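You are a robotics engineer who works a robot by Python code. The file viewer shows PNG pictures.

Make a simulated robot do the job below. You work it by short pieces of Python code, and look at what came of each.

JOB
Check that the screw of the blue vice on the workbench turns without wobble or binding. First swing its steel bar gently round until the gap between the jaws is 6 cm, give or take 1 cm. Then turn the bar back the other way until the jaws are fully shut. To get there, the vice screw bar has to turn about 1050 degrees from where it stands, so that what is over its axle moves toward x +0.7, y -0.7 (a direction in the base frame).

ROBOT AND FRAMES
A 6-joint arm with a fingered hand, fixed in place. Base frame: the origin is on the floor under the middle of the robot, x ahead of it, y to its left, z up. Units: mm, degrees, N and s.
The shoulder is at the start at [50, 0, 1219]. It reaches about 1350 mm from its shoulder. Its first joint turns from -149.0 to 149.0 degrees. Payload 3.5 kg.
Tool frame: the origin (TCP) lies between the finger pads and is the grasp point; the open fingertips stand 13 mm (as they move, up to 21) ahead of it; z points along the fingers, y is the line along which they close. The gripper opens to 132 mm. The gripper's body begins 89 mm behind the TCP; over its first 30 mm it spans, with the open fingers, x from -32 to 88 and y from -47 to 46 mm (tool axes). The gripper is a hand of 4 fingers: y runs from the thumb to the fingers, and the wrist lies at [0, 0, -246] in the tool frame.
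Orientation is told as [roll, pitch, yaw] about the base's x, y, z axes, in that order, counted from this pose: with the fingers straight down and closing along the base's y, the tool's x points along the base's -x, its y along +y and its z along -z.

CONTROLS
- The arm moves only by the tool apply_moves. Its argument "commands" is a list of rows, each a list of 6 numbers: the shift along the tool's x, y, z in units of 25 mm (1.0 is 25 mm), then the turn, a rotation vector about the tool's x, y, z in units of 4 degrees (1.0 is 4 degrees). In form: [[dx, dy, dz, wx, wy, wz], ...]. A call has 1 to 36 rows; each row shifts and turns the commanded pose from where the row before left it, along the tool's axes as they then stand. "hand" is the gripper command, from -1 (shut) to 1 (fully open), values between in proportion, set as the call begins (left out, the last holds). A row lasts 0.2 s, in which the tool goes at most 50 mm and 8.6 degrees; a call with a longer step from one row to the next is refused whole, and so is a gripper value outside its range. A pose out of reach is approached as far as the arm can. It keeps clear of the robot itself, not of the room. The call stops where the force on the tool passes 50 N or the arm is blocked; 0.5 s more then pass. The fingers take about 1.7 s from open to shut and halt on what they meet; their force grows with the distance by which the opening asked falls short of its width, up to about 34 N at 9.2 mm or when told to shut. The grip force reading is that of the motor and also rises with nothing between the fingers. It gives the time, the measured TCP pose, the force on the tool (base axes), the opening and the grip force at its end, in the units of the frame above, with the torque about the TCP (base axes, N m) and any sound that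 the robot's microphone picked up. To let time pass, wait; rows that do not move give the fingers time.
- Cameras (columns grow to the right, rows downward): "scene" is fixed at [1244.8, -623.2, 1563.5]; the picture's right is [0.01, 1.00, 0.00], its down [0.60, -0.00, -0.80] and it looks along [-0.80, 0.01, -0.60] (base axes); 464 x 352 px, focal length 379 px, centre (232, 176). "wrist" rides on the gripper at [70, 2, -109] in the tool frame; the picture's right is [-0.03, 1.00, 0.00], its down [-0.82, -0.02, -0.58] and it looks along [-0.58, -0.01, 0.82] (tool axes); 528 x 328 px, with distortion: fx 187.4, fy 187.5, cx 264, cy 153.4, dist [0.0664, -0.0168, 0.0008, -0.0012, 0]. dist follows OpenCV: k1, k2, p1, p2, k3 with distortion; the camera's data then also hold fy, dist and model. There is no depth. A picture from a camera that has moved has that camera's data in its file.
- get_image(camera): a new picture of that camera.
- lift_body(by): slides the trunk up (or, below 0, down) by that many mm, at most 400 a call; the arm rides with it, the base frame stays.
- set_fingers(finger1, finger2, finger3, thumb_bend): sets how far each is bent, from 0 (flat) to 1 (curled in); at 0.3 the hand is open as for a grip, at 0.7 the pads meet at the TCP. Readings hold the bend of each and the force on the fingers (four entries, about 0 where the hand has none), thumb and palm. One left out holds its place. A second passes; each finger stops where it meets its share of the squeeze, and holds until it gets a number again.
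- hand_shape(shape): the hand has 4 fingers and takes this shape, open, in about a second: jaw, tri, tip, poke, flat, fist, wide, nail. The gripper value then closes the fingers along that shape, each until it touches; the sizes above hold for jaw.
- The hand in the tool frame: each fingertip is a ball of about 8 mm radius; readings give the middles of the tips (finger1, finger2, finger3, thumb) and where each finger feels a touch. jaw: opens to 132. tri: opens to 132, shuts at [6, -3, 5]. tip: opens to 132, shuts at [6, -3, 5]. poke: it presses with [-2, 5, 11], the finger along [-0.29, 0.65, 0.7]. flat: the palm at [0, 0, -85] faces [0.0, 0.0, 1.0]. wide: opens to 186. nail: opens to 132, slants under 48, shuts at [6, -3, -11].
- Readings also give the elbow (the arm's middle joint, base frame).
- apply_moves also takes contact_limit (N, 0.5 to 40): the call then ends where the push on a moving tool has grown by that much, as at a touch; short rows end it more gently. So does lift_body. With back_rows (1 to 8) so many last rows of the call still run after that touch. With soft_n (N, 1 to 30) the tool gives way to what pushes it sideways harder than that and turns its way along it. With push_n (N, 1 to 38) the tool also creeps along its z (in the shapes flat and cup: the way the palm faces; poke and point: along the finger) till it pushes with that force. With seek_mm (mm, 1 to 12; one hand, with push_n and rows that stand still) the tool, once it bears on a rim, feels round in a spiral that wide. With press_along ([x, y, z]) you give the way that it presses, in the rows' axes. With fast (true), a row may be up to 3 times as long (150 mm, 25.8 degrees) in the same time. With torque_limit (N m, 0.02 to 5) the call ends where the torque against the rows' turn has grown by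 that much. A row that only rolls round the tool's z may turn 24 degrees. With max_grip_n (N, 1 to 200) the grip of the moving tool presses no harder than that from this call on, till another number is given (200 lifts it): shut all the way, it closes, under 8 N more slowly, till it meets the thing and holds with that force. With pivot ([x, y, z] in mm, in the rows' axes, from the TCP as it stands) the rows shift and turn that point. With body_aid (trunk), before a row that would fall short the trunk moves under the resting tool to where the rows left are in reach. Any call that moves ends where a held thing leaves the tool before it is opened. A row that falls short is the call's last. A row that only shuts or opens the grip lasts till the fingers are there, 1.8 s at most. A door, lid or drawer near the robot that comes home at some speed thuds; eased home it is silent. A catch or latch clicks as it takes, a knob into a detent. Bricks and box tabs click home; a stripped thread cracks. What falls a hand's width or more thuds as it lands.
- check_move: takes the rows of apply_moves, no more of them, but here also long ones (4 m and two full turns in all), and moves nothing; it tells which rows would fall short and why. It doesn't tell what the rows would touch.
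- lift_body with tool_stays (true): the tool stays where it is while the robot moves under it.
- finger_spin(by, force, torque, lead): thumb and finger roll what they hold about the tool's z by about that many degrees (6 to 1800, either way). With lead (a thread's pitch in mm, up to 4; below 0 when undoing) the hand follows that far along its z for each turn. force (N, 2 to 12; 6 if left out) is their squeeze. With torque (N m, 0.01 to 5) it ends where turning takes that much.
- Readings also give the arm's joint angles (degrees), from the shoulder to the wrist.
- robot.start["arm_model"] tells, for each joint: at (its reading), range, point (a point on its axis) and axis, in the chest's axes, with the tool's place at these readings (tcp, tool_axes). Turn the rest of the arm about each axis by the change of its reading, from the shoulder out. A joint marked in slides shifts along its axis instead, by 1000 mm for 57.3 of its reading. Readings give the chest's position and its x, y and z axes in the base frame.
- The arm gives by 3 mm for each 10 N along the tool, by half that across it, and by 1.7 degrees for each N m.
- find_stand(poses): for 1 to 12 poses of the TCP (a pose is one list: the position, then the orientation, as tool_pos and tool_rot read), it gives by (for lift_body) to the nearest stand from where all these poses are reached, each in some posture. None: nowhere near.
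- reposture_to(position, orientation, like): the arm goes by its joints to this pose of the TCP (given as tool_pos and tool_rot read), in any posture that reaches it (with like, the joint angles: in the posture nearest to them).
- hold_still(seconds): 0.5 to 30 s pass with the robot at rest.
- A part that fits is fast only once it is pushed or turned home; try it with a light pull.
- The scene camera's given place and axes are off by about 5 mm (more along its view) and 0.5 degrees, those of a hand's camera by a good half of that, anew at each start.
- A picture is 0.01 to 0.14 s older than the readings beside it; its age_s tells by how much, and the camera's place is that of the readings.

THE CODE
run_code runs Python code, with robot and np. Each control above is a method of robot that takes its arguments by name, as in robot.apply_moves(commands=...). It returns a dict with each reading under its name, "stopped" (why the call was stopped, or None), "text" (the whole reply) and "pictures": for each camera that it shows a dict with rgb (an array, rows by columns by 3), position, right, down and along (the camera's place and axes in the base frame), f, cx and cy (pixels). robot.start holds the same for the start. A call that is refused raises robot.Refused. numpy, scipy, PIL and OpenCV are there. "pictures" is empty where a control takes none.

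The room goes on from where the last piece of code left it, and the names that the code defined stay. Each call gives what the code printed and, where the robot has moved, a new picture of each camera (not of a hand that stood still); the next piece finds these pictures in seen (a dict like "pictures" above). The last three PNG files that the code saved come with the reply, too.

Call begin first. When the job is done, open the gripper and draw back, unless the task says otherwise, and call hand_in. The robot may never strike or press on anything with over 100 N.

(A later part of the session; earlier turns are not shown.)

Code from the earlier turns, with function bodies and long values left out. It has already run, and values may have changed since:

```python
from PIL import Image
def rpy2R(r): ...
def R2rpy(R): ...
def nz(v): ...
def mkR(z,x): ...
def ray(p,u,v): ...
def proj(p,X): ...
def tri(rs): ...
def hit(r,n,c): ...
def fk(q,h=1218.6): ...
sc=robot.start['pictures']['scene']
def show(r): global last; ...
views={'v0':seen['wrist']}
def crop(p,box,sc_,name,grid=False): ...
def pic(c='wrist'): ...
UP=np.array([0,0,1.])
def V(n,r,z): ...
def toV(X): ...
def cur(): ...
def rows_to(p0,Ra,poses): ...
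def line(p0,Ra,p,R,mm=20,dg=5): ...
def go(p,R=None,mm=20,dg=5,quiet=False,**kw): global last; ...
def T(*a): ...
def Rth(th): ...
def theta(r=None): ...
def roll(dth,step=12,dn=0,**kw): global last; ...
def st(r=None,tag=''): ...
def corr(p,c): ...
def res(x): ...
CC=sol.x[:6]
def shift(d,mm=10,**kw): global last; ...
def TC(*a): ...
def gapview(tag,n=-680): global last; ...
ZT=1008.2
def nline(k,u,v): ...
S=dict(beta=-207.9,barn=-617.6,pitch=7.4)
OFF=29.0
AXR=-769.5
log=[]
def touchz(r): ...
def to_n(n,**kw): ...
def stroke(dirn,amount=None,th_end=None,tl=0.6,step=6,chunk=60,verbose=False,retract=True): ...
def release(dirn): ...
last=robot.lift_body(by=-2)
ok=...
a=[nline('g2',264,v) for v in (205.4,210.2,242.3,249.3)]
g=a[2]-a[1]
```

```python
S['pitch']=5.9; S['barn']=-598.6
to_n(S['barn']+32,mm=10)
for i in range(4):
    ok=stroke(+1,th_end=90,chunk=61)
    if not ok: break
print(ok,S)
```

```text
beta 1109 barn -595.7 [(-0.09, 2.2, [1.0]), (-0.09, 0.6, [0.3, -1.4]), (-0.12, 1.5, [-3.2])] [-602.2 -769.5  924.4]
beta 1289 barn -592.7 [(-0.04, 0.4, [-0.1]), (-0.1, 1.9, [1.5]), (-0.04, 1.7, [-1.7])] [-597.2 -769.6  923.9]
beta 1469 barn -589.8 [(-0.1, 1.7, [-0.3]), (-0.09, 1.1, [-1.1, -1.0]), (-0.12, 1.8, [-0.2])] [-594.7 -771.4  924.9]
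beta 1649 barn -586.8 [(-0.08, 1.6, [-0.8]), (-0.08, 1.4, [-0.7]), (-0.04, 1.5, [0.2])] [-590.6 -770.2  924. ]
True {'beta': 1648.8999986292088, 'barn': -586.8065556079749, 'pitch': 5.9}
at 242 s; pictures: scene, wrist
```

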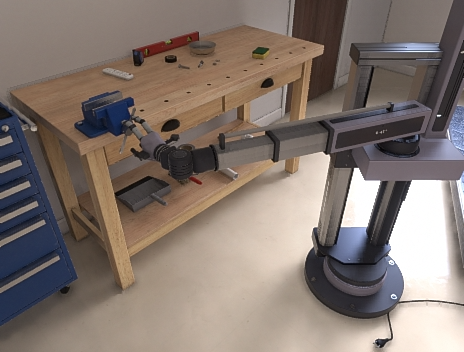

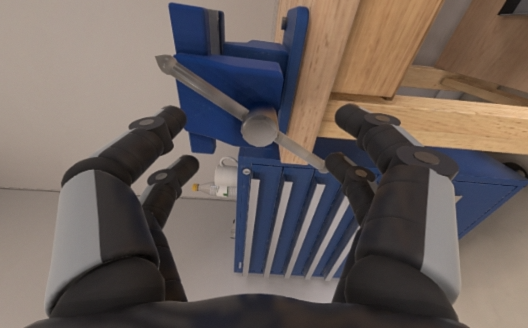

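```python
for i in range(4):
    ok=stroke(+1,th_end=90,chunk=61)
    if not ok: break
print(ok,S)
if ok:
    to_n(S['barn']+60,mm=15); roll(-theta(),step=16); st(); views['f3']=pic()
    gapview('g3',n=-665)
    crop(views['g3'],(175,165,355,305),6,'a.png',True)
```

```text
beta 1829 barn -583.9 [(-0.09, 1.4, [0.3]), (-0.08, 0.4, [-2.3, -1.5]), (-0.09, 2.5, [0.7])] [-588.3 -769.   923.1]
beta 2009 barn -580.9 [(-0.07, 1.0, [-0.7]), (-0.08, 0.9, [-1.2, -1.6]), (-0.11, 2.1, [-0.5])] [-584.8 -770.4  925.1]
beta 2189 barn -578.0 [(-0.11, 1.8, [1.2]), (-0.09, 1.3, [-0.3]), (-0.11, 1.3, [-2.4])] [-584.4 -768.8  925.5]
beta 2369 barn -575.0 [(0.0, 0.9, [-1.3]), (-0.11, 1.2, [-2.1]), (-0.04, 0.7, [-2.4])] [-581.  -769.6  923.8]
True {'beta': 2369.3000004569185, 'barn': -575.0000000224653, 'pitch': 5.9}
 t 308.4 V [-514.1 -770.7  924.7] th -0.3 F [ 0.8 -0.2  0.7] Tz 0.01 ff [0.0, 0.0, 0.0, 0.0, 0.0, 0.0] stop None []
 t 313.0 V [-665.8 -770.2 1113.5] th -0.2 F [-0.3 -0.3 -0.9] Tz -0.01 ff [0.0, 0.0, 0.1, 0.0, 0.0, 0.0] stop None []
 t 317.7 V [-513.6 -769.1  924.7] th -0.2 F [-0.4  0.2  0. ] Tz -0.01 ff [0.0, 0.0, 0.0, 0.1, 0.1, 0.0] stop None []
at 318 s; pictures: scene, wrist, a.png
```

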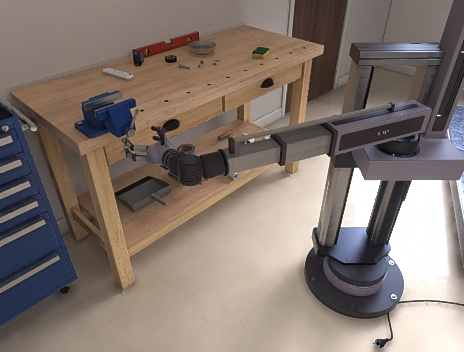

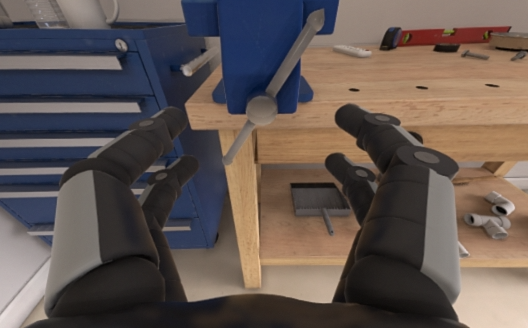

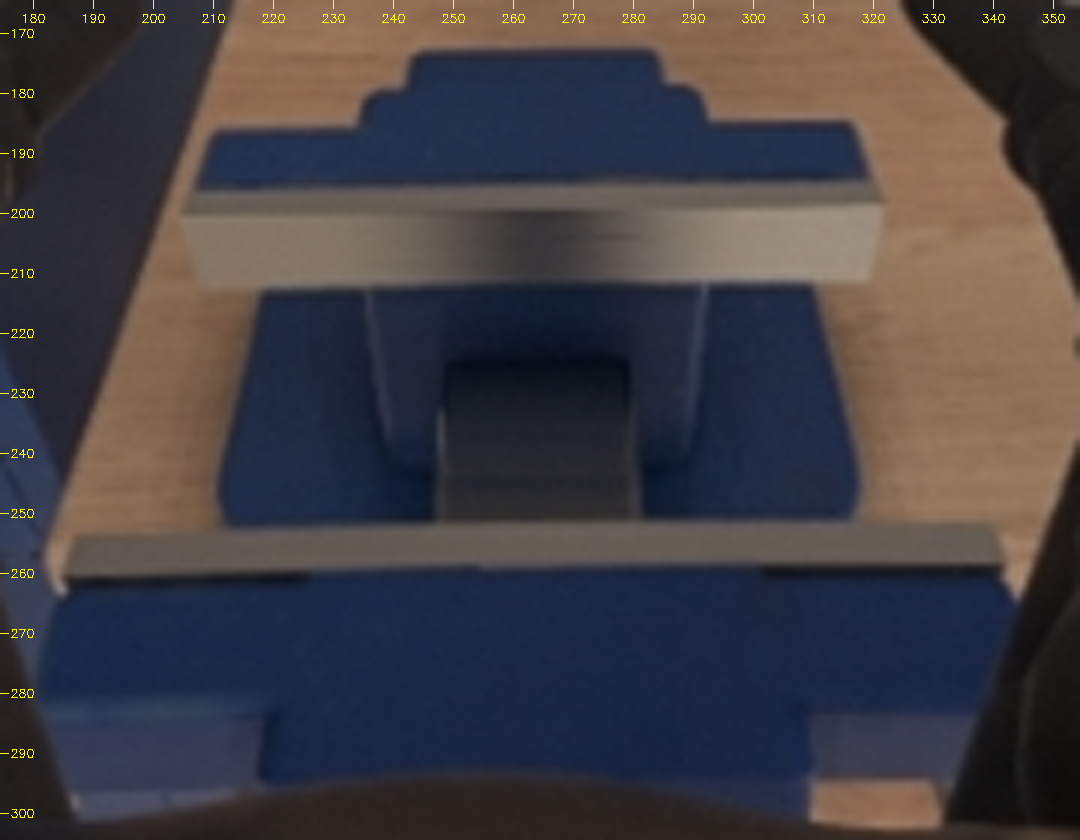

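```python
a=[nline('g3',264,v) for v in (195,199.3,251.3,259.2)]; print(a,a[2]-a[1])
for uv in [(204.8,200.3),(322,198.3),(186.5,253.7),(340.3,252)]: print(toV(hit(ray(corr(views['g3'],CC),*uv),UP,ZT)))
```

```text
[np.float64(-712.8), np.float64(-706.1), np.float64(-645.3), np.float64(-638.4)] 60.80000000000007
[-706.2 -838.3 1008.2]
[-706.9 -698.5 1008.2]
[-644.8 -839.  1008.2]
[-644.5 -698.5 1008.2]
at 318 s; pictures: none, as the robot has not moved
```

```python
S['pitch']=5.92; S['barn']=-574.8
to_n(S['barn']+32,mm=10)
for i in range(6):
    ok=stroke(-1,th_end=-90,chunk=61)
    if not ok: break
print(ok,S)
```

```text
beta 2131 barn -578.7 [(0.09, 1.4, [1.3]), (0.12, 1.9, [-0.8]), (0.11, 1.2, [-0.4]), (0.04, 2.1, [0.7])] [-583.  -767.8  924.5]
beta 1951 barn -581.7 [(0.11, 2.3, [0.0]), (0.08, 2.5, [-0.2]), (0.08, 1.4, [-0.3])] [-587.6 -768.5  924.6]
beta 1771 barn -584.6 [(0.06, 0.7, [-2.1]), (0.06, 1.6, [-0.3]), (0.06, 1.3, [-2.3, -1.0])] [-591.1 -769.3  926.5]
beta 1591 barn -587.6 [(0.09, 1.4, [-2.1]), (0.08, 2.1, [1.0]), (0.09, 0.7, [0.6, -0.6])] [-592.3 -769.1  925.3]
beta 1411 barn -590.6 [(0.07, 0.9, [-2.2]), (0.04, 1.2, [0.0]), (0.08, 1.2, [-0.9])] [-596.6 -770.1  924.4]
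beta 1231 barn -593.5 [(0.07, 1.3, [-2.1]), (0.08, 0.7, [-1.3]), (0.13, 1.6, [-1.6])] [-598.6 -769.3  925. ]
True {'beta': 1230.7999972584341, 'barn': -593.5220000525973, 'pitch': 5.92}
at 418 s; pictures: scene, wrist
```

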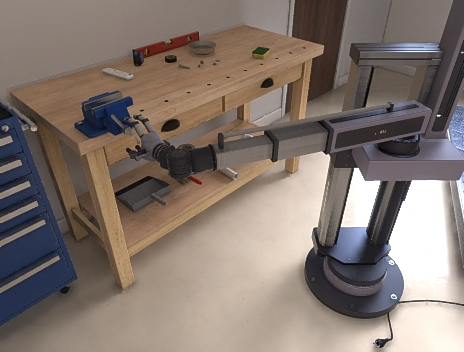

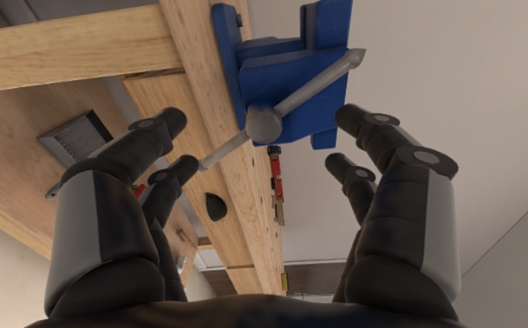

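```python
for i in range(6):
    ok=stroke(-1,th_end=-90,chunk=61)
    if not ok: break
print(ok,S)
```

```text
beta 1051 barn -596.5 [(0.06, 1.5, [0.3]), (0.05, 1.9, [0.2]), (0.11, 0.7, [-1.4, -0.2])] [-602.9 -768.9  925.7]
beta 871 barn -599.4 [(0.06, 2.4, [-0.7]), (0.07, 2.0, [0.3]), (0.08, 0.9, [0.6, -0.5])] [-603.9 -771.2  925.5]
beta 691 barn -602.4 [(0.04, 2.4, [-1.5]), (0.1, 1.7, [-0.8]), (0.09, 0.6, [1.3])] [-606.8 -770.5  925.5]
beta 511 barn -605.4 [(0.09, 1.8, [-1.6]), (0.08, 2.6, [0.7]), (0.09, 0.5, [-0.1, 0.5])] [-609.4 -768.8  924.9]
beta 331 barn -608.3 [(0.09, 1.7, [0.9]), (0.08, 1.4, [-0.8]), (0.08, 1.7, [0.5])] [-612.3 -770.1  925.5]
beta 151 barn -611.3 [(0.09, 0.9, [0.1]), (0.08, 1.8, [-0.1]), (0.06, 1.3, [-0.8])] [-616.7 -770.   923.2]
True {'beta': 150.69999268916706, 'barn': -611.2836445721808, 'pitch': 5.92}
at 515 s; pictures: scene, wrist
```

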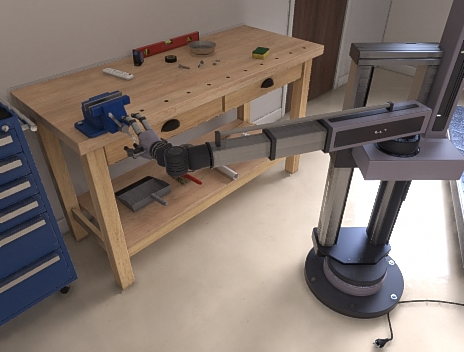

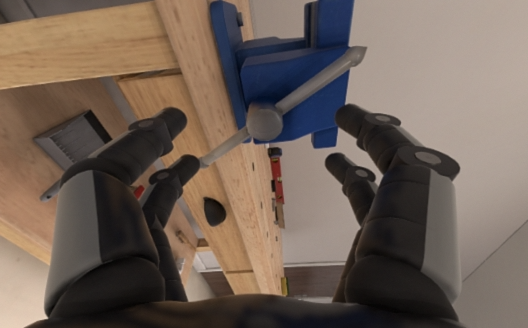

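```python
for i in range(6):
    ok=stroke(-1,th_end=-90,chunk=61,tl=0.4)
    if not ok: break
print(ok,S)
if ok:
    to_n(S['barn']+60,mm=15); roll(-theta(),step=16); st(); views['f4']=pic()
    gapview('g4',n=-700)
    crop(views['g4'],(175,175,355,305),6,'a.png',True)
```

```text
beta -29 barn -614.2 [(0.11, 2.4, [0.6]), (0.09, 1.8, [-2.2, -1.7]), (0.11, 1.5, [0.0])] [-617.7 -771.7  924.6]
beta -209 barn -617.2 [(0.03, 0.9, [-1.7]), (0.05, 1.4, [-1.0]), (0.06, 1.3, [1.5])] [-622.  -768.5  924. ]
beta -389 barn -620.2 [(0.09, 2.3, [-0.2]), (0.12, 1.3, [0.5]), (0.12, 1.5, [-1.4, 0.1])] [-627.4 -769.4  923.9]
beta -569 barn -623.1 [(0.09, 1.9, [-1.2]), (0.09, 2.2, [0.8]), (0.1, 1.1, [-0.1, 0.7])] [-627.6 -768.2  924.8]
beta -749 barn -626.1 [(0.12, 2.1, [-1.3]), (0.13, 1.8, [0.5]), (0.06, 1.3, [-1.6])] [-631.7 -769.4  922.6]
beta -929 barn -629.0 [(0.07, 0.6, [0.4]), (0.09, 1.5, [1.0]), (0.06, 1.7, [0.3])] [-633.8 -769.5  923.2]
True {'beta': -929.1000001523086, 'barn': -629.0403555655741, 'pitch': 5.92}
 t 614.6 V [-569.6 -769.   924.3] th 0.1 F [ 0.4 -0.8  0. ] Tz -0.01 ff [0.1, 0.1, 0.0, 0.0, 0.0, 0.0] stop None []
 t 619.4 V [-698.7 -766.3 1112.6] th 0.1 F [1.  0.  0.4] Tz 0.03 ff [0.0, 0.0, 0.0, 0.0, 0.0, 0.0] stop None []
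 t 623.9 V [-568.2 -768.2  924.5] th 0.1 F [ 0.1 -0.1 -1.3] Tz -0.01 ff [0.1, 0.1, 0.0, 0.0, 0.0, 0.0] stop None []
at 624 s; pictures: scene, wrist, a.png
```

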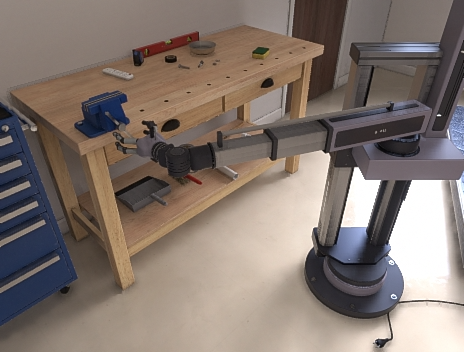

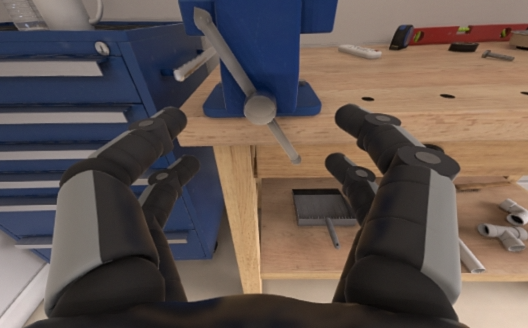

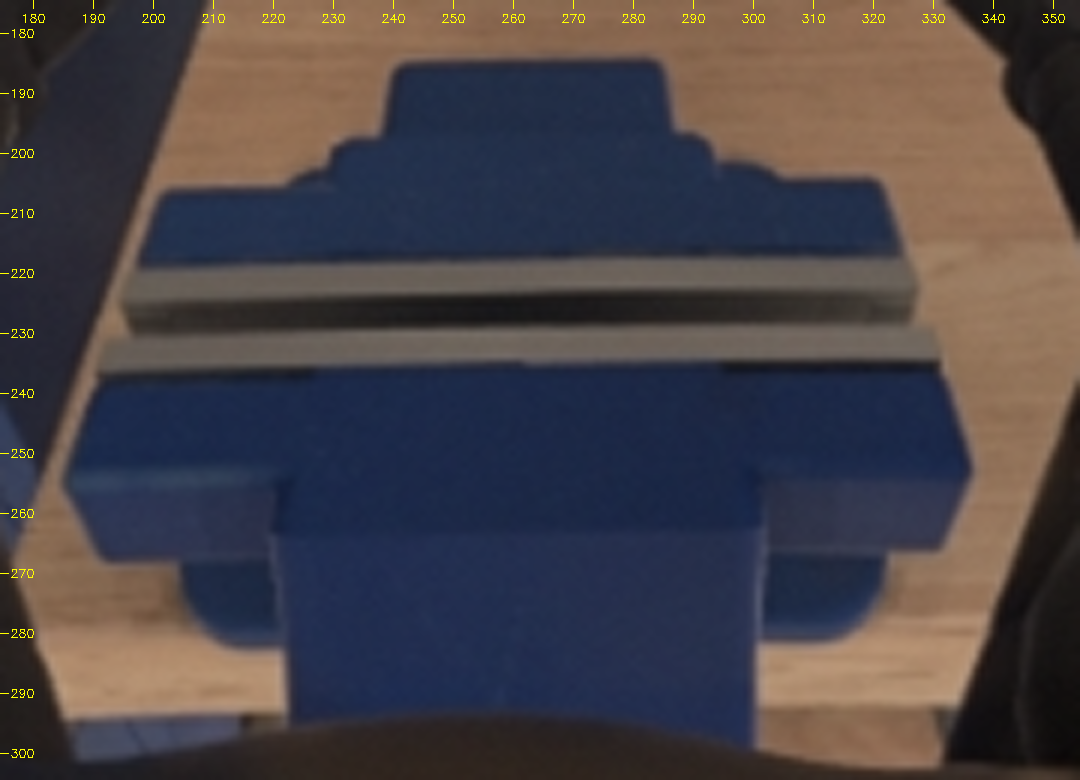

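```python
a=[nline('g4',262,v) for v in (217.7,223.3,228.8,235.2)]; print(a,a[2]-a[1])
to_n(S['barn']+32,mm=10)
for i in range(3):
    ok=stroke(-1,th_end=-90,chunk=31,tl=0.35,step=3,verbose=True)
    if not ok: break
print(ok,S)
```

```text
[np.float64(-713.0), np.float64(-706.4), np.float64(-700.2), np.float64(-693.4)] 6.199999999999932
in t 628.7 V [-632.5 -769.7  923.1] th 105.0 F [-0.5 -0.4 -0.3] Tz -0.00 ff [0.1, 0.0, 0.0, 0.0, 0.1, 0.1] stop None []
turn t 632.4 V [-634.9 -769.8  922.8] th 60.2 F [0.1 1.4 1.4] Tz 0.08 ff [0.1, 0.0, 1.4, 0.1, 0.1, 0.0] stop None ['touch: [-, -, [-24.1, -52.6, -1.4], -]']
turn t 635.1 V [-635.8 -768.7  923.2] th 30.0 F [-1.1 -0.8  1.7] Tz 0.08 ff [0.0, 0.0, 1.6, 0.1, 0.0, 0.0] stop None ['touch: [-, -, [-23.9, -52.6, -0.4], -]']
turn t 637.7 V [-634.6 -770.   923.6] th -0.3 F [-0.4 -0.5  2.2] Tz 0.11 ff [0.0, 0.0, 1.5, 0.1, 0.0, 0.0] stop None ['touch: [-, -, [-24.5, -52.4, 0.1], -]']
turn t 640.2 V [-635.8 -768.8  922.9] th -29.8 F [ 0.5 -1.9  0.6] Tz 0.09 ff [0.1, 0.1, 1.4, 0.0, 0.0, 0.0] stop None ['touch: [-, -, [-24.2, -51.6, -0.2], -]']
turn t 642.7 V [-636.7 -771.   923.3] th -60.0 F [-0.9 -0.5 -0.4] Tz 0.11 ff [0.6, 0.0, 1.3, 0.1, 0.0, 0.1] stop None ['touch: [[24.7, 54.6, -0.9], -, [-24.0, -53.1, -0.2], -]']
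turn t 645.2 V [-636.8 -770.7  923.4] th -90.0 F [-0.2  1.5  0.9] Tz 0.08 ff [1.4, 0.1, 0.0, 0.0, 0.0, 0.0] stop None ['touch: [[24.1, 52.7, -1.5], -, -, -]']
beta -1109 barn -632.0 [(0.08, 2.0, [-1.4]), (0.08, 2.1, [-0.4]), (0.11, 2.3, [0.1]), (0.09, 2.1, [-0.2]), (0.11, 1.1, [-0.9, -0.2]), (0.08, 1.7, [-1.5])] [-636.8 -770.7  923.4]
in t 651.8 V [-636.5 -770.5  924.5] th 104.9 F [0.  0.7 0.5] Tz 0.00 ff [0.0, 0.1, 0.1, 0.0, 0.0, 0.0] stop None []
turn t 655.7 V [-639.6 -770.   924.4] th 60.0 F [ 0.6 -0.1  0.6] Tz 0.08 ff [0.1, 0.1, 1.1, 0.0, 0.1, 0.0] stop None ['touch: [-, -, [-24.0, -53.0, -1.6], -]']
turn t 658.1 V [-636.9 -769.   924.2] th 30.2 F [0.4 0.6 5.1] Tz 0.33 ff [0.2, 0.0, 4.6, 0.0, 0.0, 0.1] stop None ['touch: [-, -, [-22.9, -54.1, 1.7], -]']
turn t 659.0 V [-636.7 -768.2  925. ] th 28.4 F [-0.4  0.4  5.6] Tz 0.50 ff [1.1, 0.0, 7.3, 0.1, 0.1, 0.0] stop stopped in row 3: the torque grew by the amount asked; the commanded pose is now the measured one ['touch: [[24.2, 52.9, 0.9], -, [-23.1, -55.6, -0.3], -]', 'stopped in row 3: the torque grew by the amount asked; the commanded pose is now the measured one']
False {'beta': -1170.6001460429763, 'barn': -633.0116912979985, 'pitch': 5.92}
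at 659 s; pictures: scene, wrist
```

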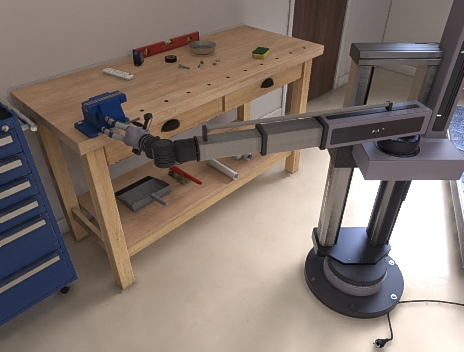

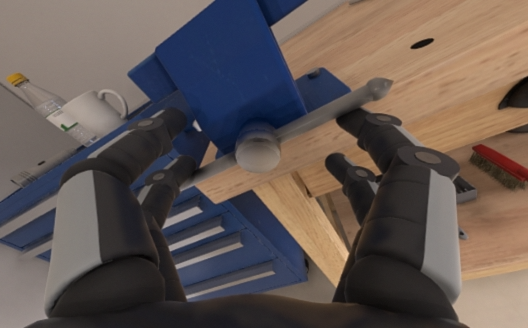

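```python
views['stop1']=seen['wrist']
roll(4,step=2); st()
release(-1); st()
to_n(S['barn']+60,mm=15); roll(-theta(),step=16); st(); views['f5']=pic()
n0=toV(last['tool_pos'])[0]
last=robot.lift_body(by=160); st()
shift(V(-720-toV(last['tool_pos'])[0],0,0),mm=15,contact_limit=5); st()
views['g5']=pic()
crop(views['g5'],(160,175,370,305),6,'a.png',True)
```

```text
t 659.9 V [-637.  -769.9  925.2] th 31.8 F [-1.3 -2.1  3.7] Tz 0.18 ff [0.1, 0.1, 3.2, 0.1, 0.1, 0.0] stop None ['touch: [-, -, [-24.3, -49.4, 1.4], -]']
 t 661.8 V [-600.1 -771.2  924. ] th 38.4 F [-0.3 -0.4 -0.4] Tz 0.01 ff [0.0, 0.1, 0.1, 0.1, 0.1, 0.1] stop None []
 t 663.7 V [-573.3 -769.5  923.6] th 0.2 F [ 1.  -1.1 -0.7] Tz -0.01 ff [0.0, 0.0, 0.1, 0.1, 0.1, 0.0] stop None []
 t 666.0 V [-572.4 -769.4 1083.6] th 0.4 F [-0.4 -0.9 -0.6] Tz -0.01 ff [0.0, 0.1, 0.0, 0.0, 0.0, 0.0] stop None []
 t 672.2 V [-720.8 -770.  1083.7] th 0.6 F [-0.2 -0.6  0.3] Tz 0.00 ff [0.1, 0.0, 0.0, 0.0, 0.0, 0.0] stop None []
at 672 s; pictures: scene, wrist, a.png
```

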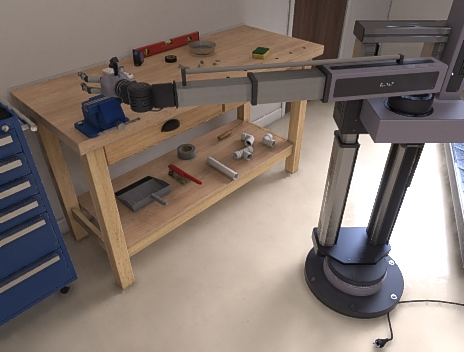

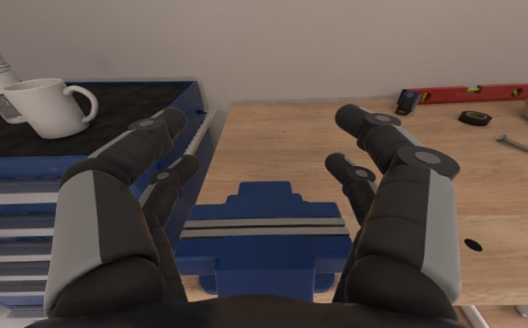

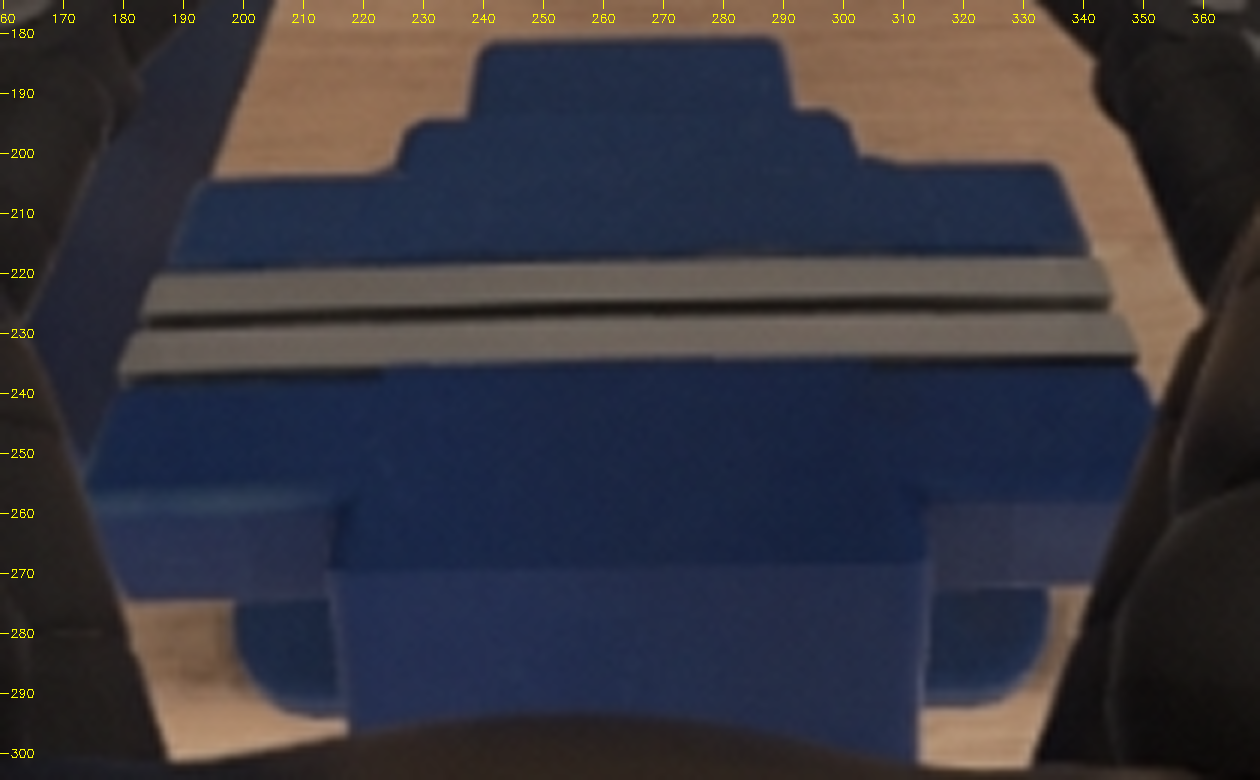

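```python
a=[nline('g5',264,v) for v in (217.8,224.7,227.1,234.7)]; print(a,a[2]-a[1])
shift(V(n0-toV(last['tool_pos'])[0],0,0),mm=20); st()
last=robot.lift_body(by=-158); st()
views['f5b']=pic()
to_n(S['barn']+32,mm=10)
roll(48-theta(),step=12); st()
to_n(S['barn']-5,mm=5,contact_limit=4); st(tag='in')
if not last['stopped']:
    roll(36-theta(),step=3,torque_limit=0.4); st()
    for i in range(10):
        roll(-1.5,step=0.75,torque_limit=0.6); st()
        Tz=float(np.array(last['torque'])@cur()[1][:,2])
        if Tz>0.95 or last['stopped']: break
    last=robot.hold_still(seconds=2); st(tag='hold')
```

```text
[np.float64(-713.4), np.float64(-706.6), np.float64(-704.3), np.float64(-697.5)] 2.300000000000068
 t 674.3 V [-572.9 -769.  1084.7] th 0.5 F [-0.6 -0.8 -0.5] Tz -0.00 ff [0.0, 0.0, 0.0, 0.1, 0.0, 0.0] stop None []
 t 676.5 V [-574.9 -769.9  925.7] th 0.5 F [ 0.3  0.1 -0.1] Tz -0.02 ff [0.0, 0.1, 0.1, 0.0, 0.0, 0.0] stop None []
 t 678.6 V [-600.1 -768.6  927.3] th 47.9 F [-0.2 -0.4  0. ] Tz 0.01 ff [0.0, 0.1, 0.0, 0.0, 0.0, 0.0] stop None []
in t 680.6 V [-638.4 -769.2  926.1] th 47.6 F [ 0.3  1.1 -1. ] Tz 0.03 ff [0.1, 0.1, 0.1, 0.0, 0.1, 0.1] stop None []
 t 681.8 V [-638.4 -769.   925.7] th 36.3 F [-0.4  0.5 -0.7] Tz -0.02 ff [0.0, 0.0, 0.0, 0.0, 0.0, 0.0] stop None []
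 t 682.4 V [-638.2 -769.   925.7] th 35.0 F [ 0.4  0.6 -0.1] Tz 0.02 ff [0.1, 0.0, 0.0, 0.1, 0.0, 0.0] stop None []
 t 683.1 V [-638.2 -769.   925.7] th 33.4 F [0.1 0.3 0.4] Tz -0.06 ff [0.0, 0.0, 0.1, 0.0, 0.0, 0.1] stop None []
 t 683.7 V [-638.2 -769.   925.7] th 31.9 F [0.3 0.4 0.3] Tz -0.01 ff [0.0, 0.1, 0.0, 0.1, 0.0, 0.0] stop None []
 t 684.3 V [-638.1 -769.2  925.7] th 30.4 F [-0.6  0.6  0.1] Tz 0.04 ff [0.0, 0.0, 0.4, 0.0, 0.0, 0.0] stop None ['touch: [-, -, [-25.2, -51.2, 0.7], -]']
 t 684.9 V [-638.2 -769.1  926. ] th 29.2 F [-0.1  0.1 -0.4] Tz 0.28 ff [2.3, 0.1, 1.9, 0.0, 0.0, 0.0] stop None ['touch: [[23.8, 53.3, 1.2], -, [-24.1, -53.6, 0.2], -]']
 t 685.7 V [-638.6 -769.   925.9] th 28.3 F [-0.6  1.  -0.2] Tz 0.45 ff [4.0, 0.0, 3.9, 0.0, 0.0, 0.0] stop None ['touch: [[24.1, 54.2, -0.4], -, [-23.6, -55.8, -1.0], -]']
 t 686.6 V [-638.9 -768.1  926.1] th 27.6 F [-1.3 -1.3 -0.5] Tz 0.93 ff [7.7, 0.0, 7.7, 0.1, 0.1, 0.0] stop None ['touch: [[23.2, 54.5, -0.7], -, [-22.4, -55.9, -1.8], -]']
 t 687.6 V [-639.4 -768.2  926.1] th 28.3 F [-1.  -0.6  1.9] Tz 0.64 ff [4.5, 0.0, 6.3, 0.0, 0.1, 0.0] stop stopped in row 2: the torque grew by the amount asked; the commanded pose is now the measured one ['touch: [[24.1, 55.4, 0.3], -, [-22.3, -54.5, -1.4], -]', 'stopped in row 2: the torque grew by the amount asked; the commanded pose is now the measured one']
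hold t 689.6 V [-639.3 -768.1  926.1] th 28.3 F [-1.5 -0.6  2.6] Tz 0.69 ff [4.6, 0.0, 6.9, 0.0, 0.0, 0.0] stop None ['touch: [[24.1, 54.3, -0.2], -, [-22.8, -53.8, -1.3], -]']
at 690 s; pictures: scene, wrist
```

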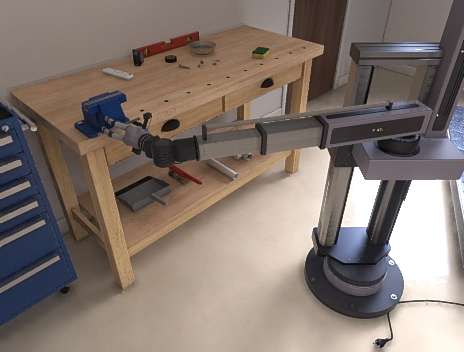

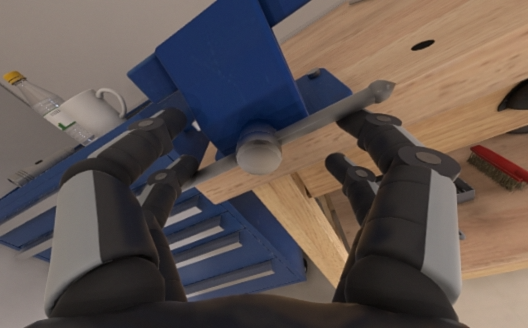

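```python
roll(5,step=1.5); st()
release(-1); st()
to_n(-574,mm=15); roll(0.5-theta(),step=16); st(); views['f6']=pic()
Image.fromarray(np.hstack([crop(views[k],(160,0,370,200),3,None,True) for k in ['f5b','f6']])).save('a.png')
to_n(-450,mm=20,hand=1.0); st()
last=robot.lift_body(by=190); st()
last=robot.hold_still(seconds=3); st(); print(last['grip_width'])
views['end']=pic(); e=pic('scene')
crop(views['end'],(205,100,325,220),7,'b.png')
Image.fromarray(np.hstack([crop(sc,(0,0,340,300),2,None),crop(e,(0,0,340,300),2,None)])).save('c.png')
L=np.array([abs(x[1]) for x in log[:-2]]); print(len(L),L.mean(),L.max())
```

```text
t 690.8 V [-639.5 -768.1  926.2] th 32.3 F [-0.1 -0.6  0.7] Tz -0.02 ff [0.1, 0.0, 0.4, 0.1, 0.0, 0.0] stop None []
 t 692.8 V [-599.9 -770.6  925.6] th 38.9 F [ 0.6 -0.8  1.1] Tz 0.01 ff [0.0, 0.0, 0.1, 0.0, 0.0, 0.1] stop None []
 t 694.6 V [-573.8 -771.2  926.3] th 0.6 F [0.6 0.1 0.1] Tz 0.01 ff [0.1, 0.0, 0.0, 0.0, 0.0, 0.1] stop None []
 t 696.5 V [-449.2 -767.6  927.2] th 0.7 F [ 0.1  1.1 -0.4] Tz -0.01 ff [0.1, 0.0, 0.0, 0.0, 0.0, 0.1] stop None []
 t 699.1 V [-448.7 -769.1 1115.6] th 0.8 F [-0.2  0.4  0.1] Tz 0.00 ff [0.0, 0.1, 0.1, 0.0, 0.0, 0.1] stop None []
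 t 702.1 V [-448.7 -769.1 1115.8] th 0.7 F [ 0.4 -0.5  0.4] Tz -0.02 ff [0.0, 0.0, 0.0, 0.0, 0.0, 0.0] stop None []
132.3
106 0.08264209722704519 0.1275877882269886
at 702 s; pictures: scene, wrist, a.png, b.png, c.png
```

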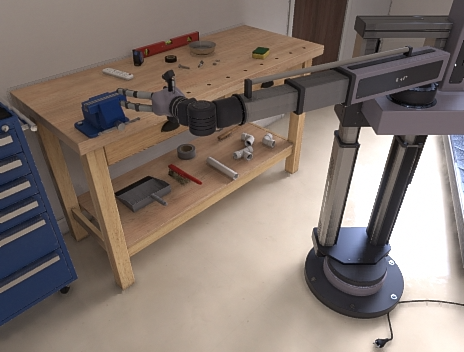

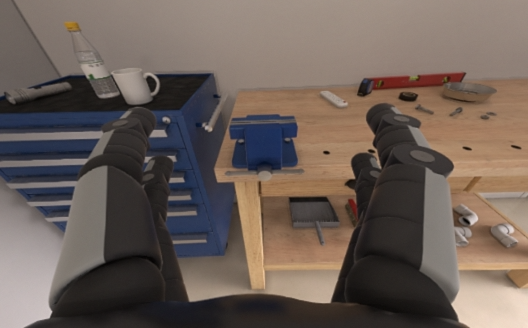

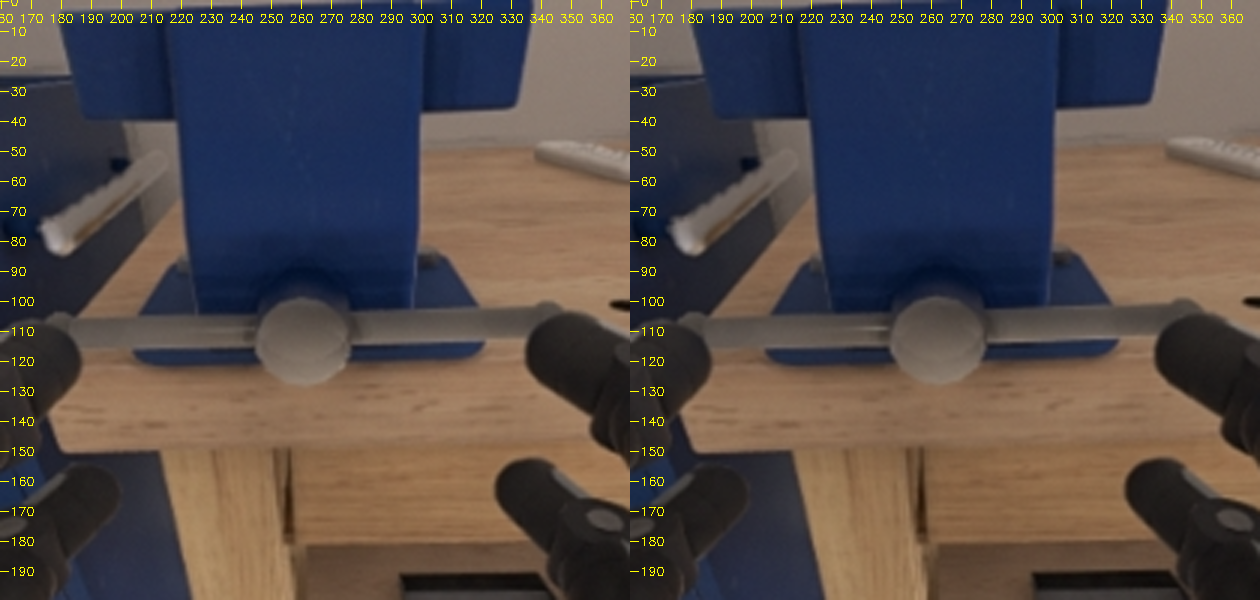

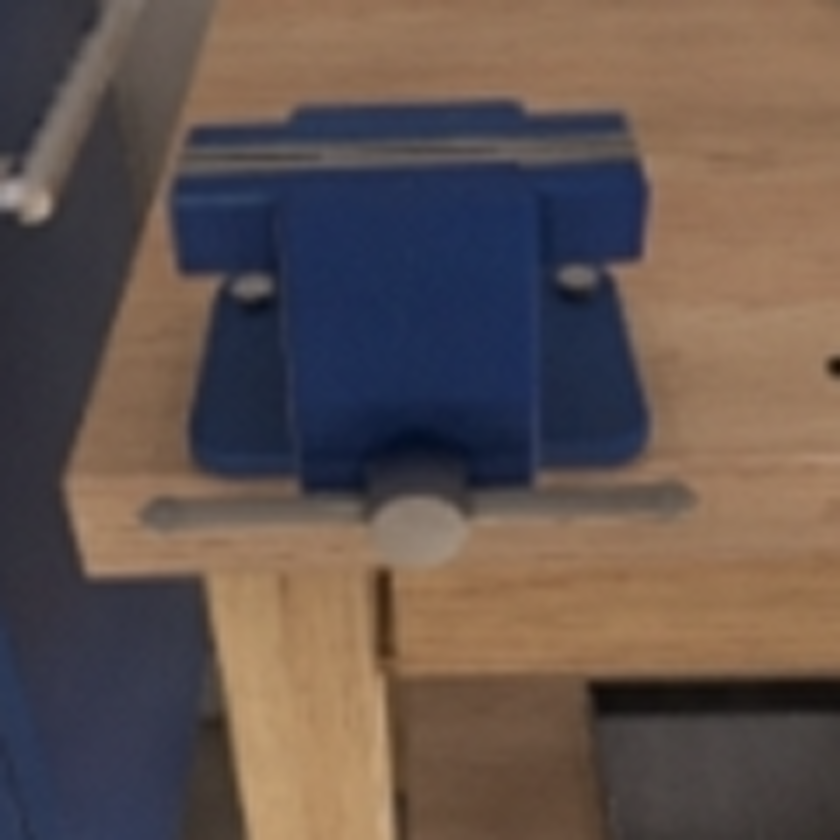

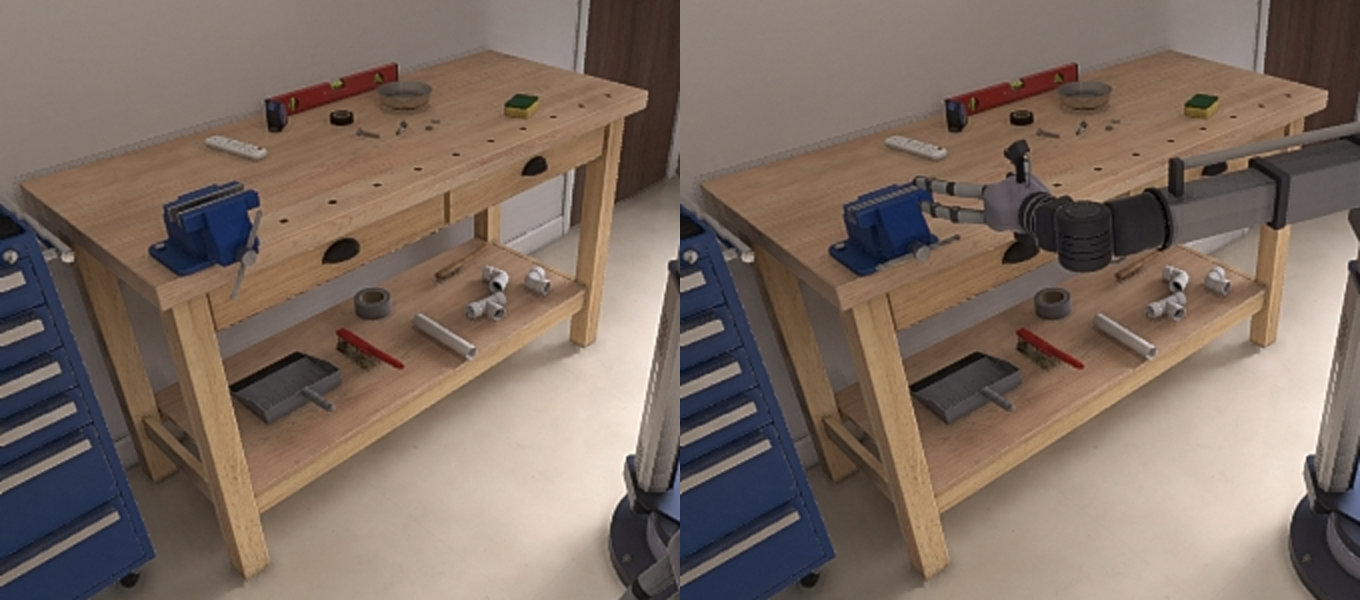

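Request:
hand_in()

```text
Handed in.
```

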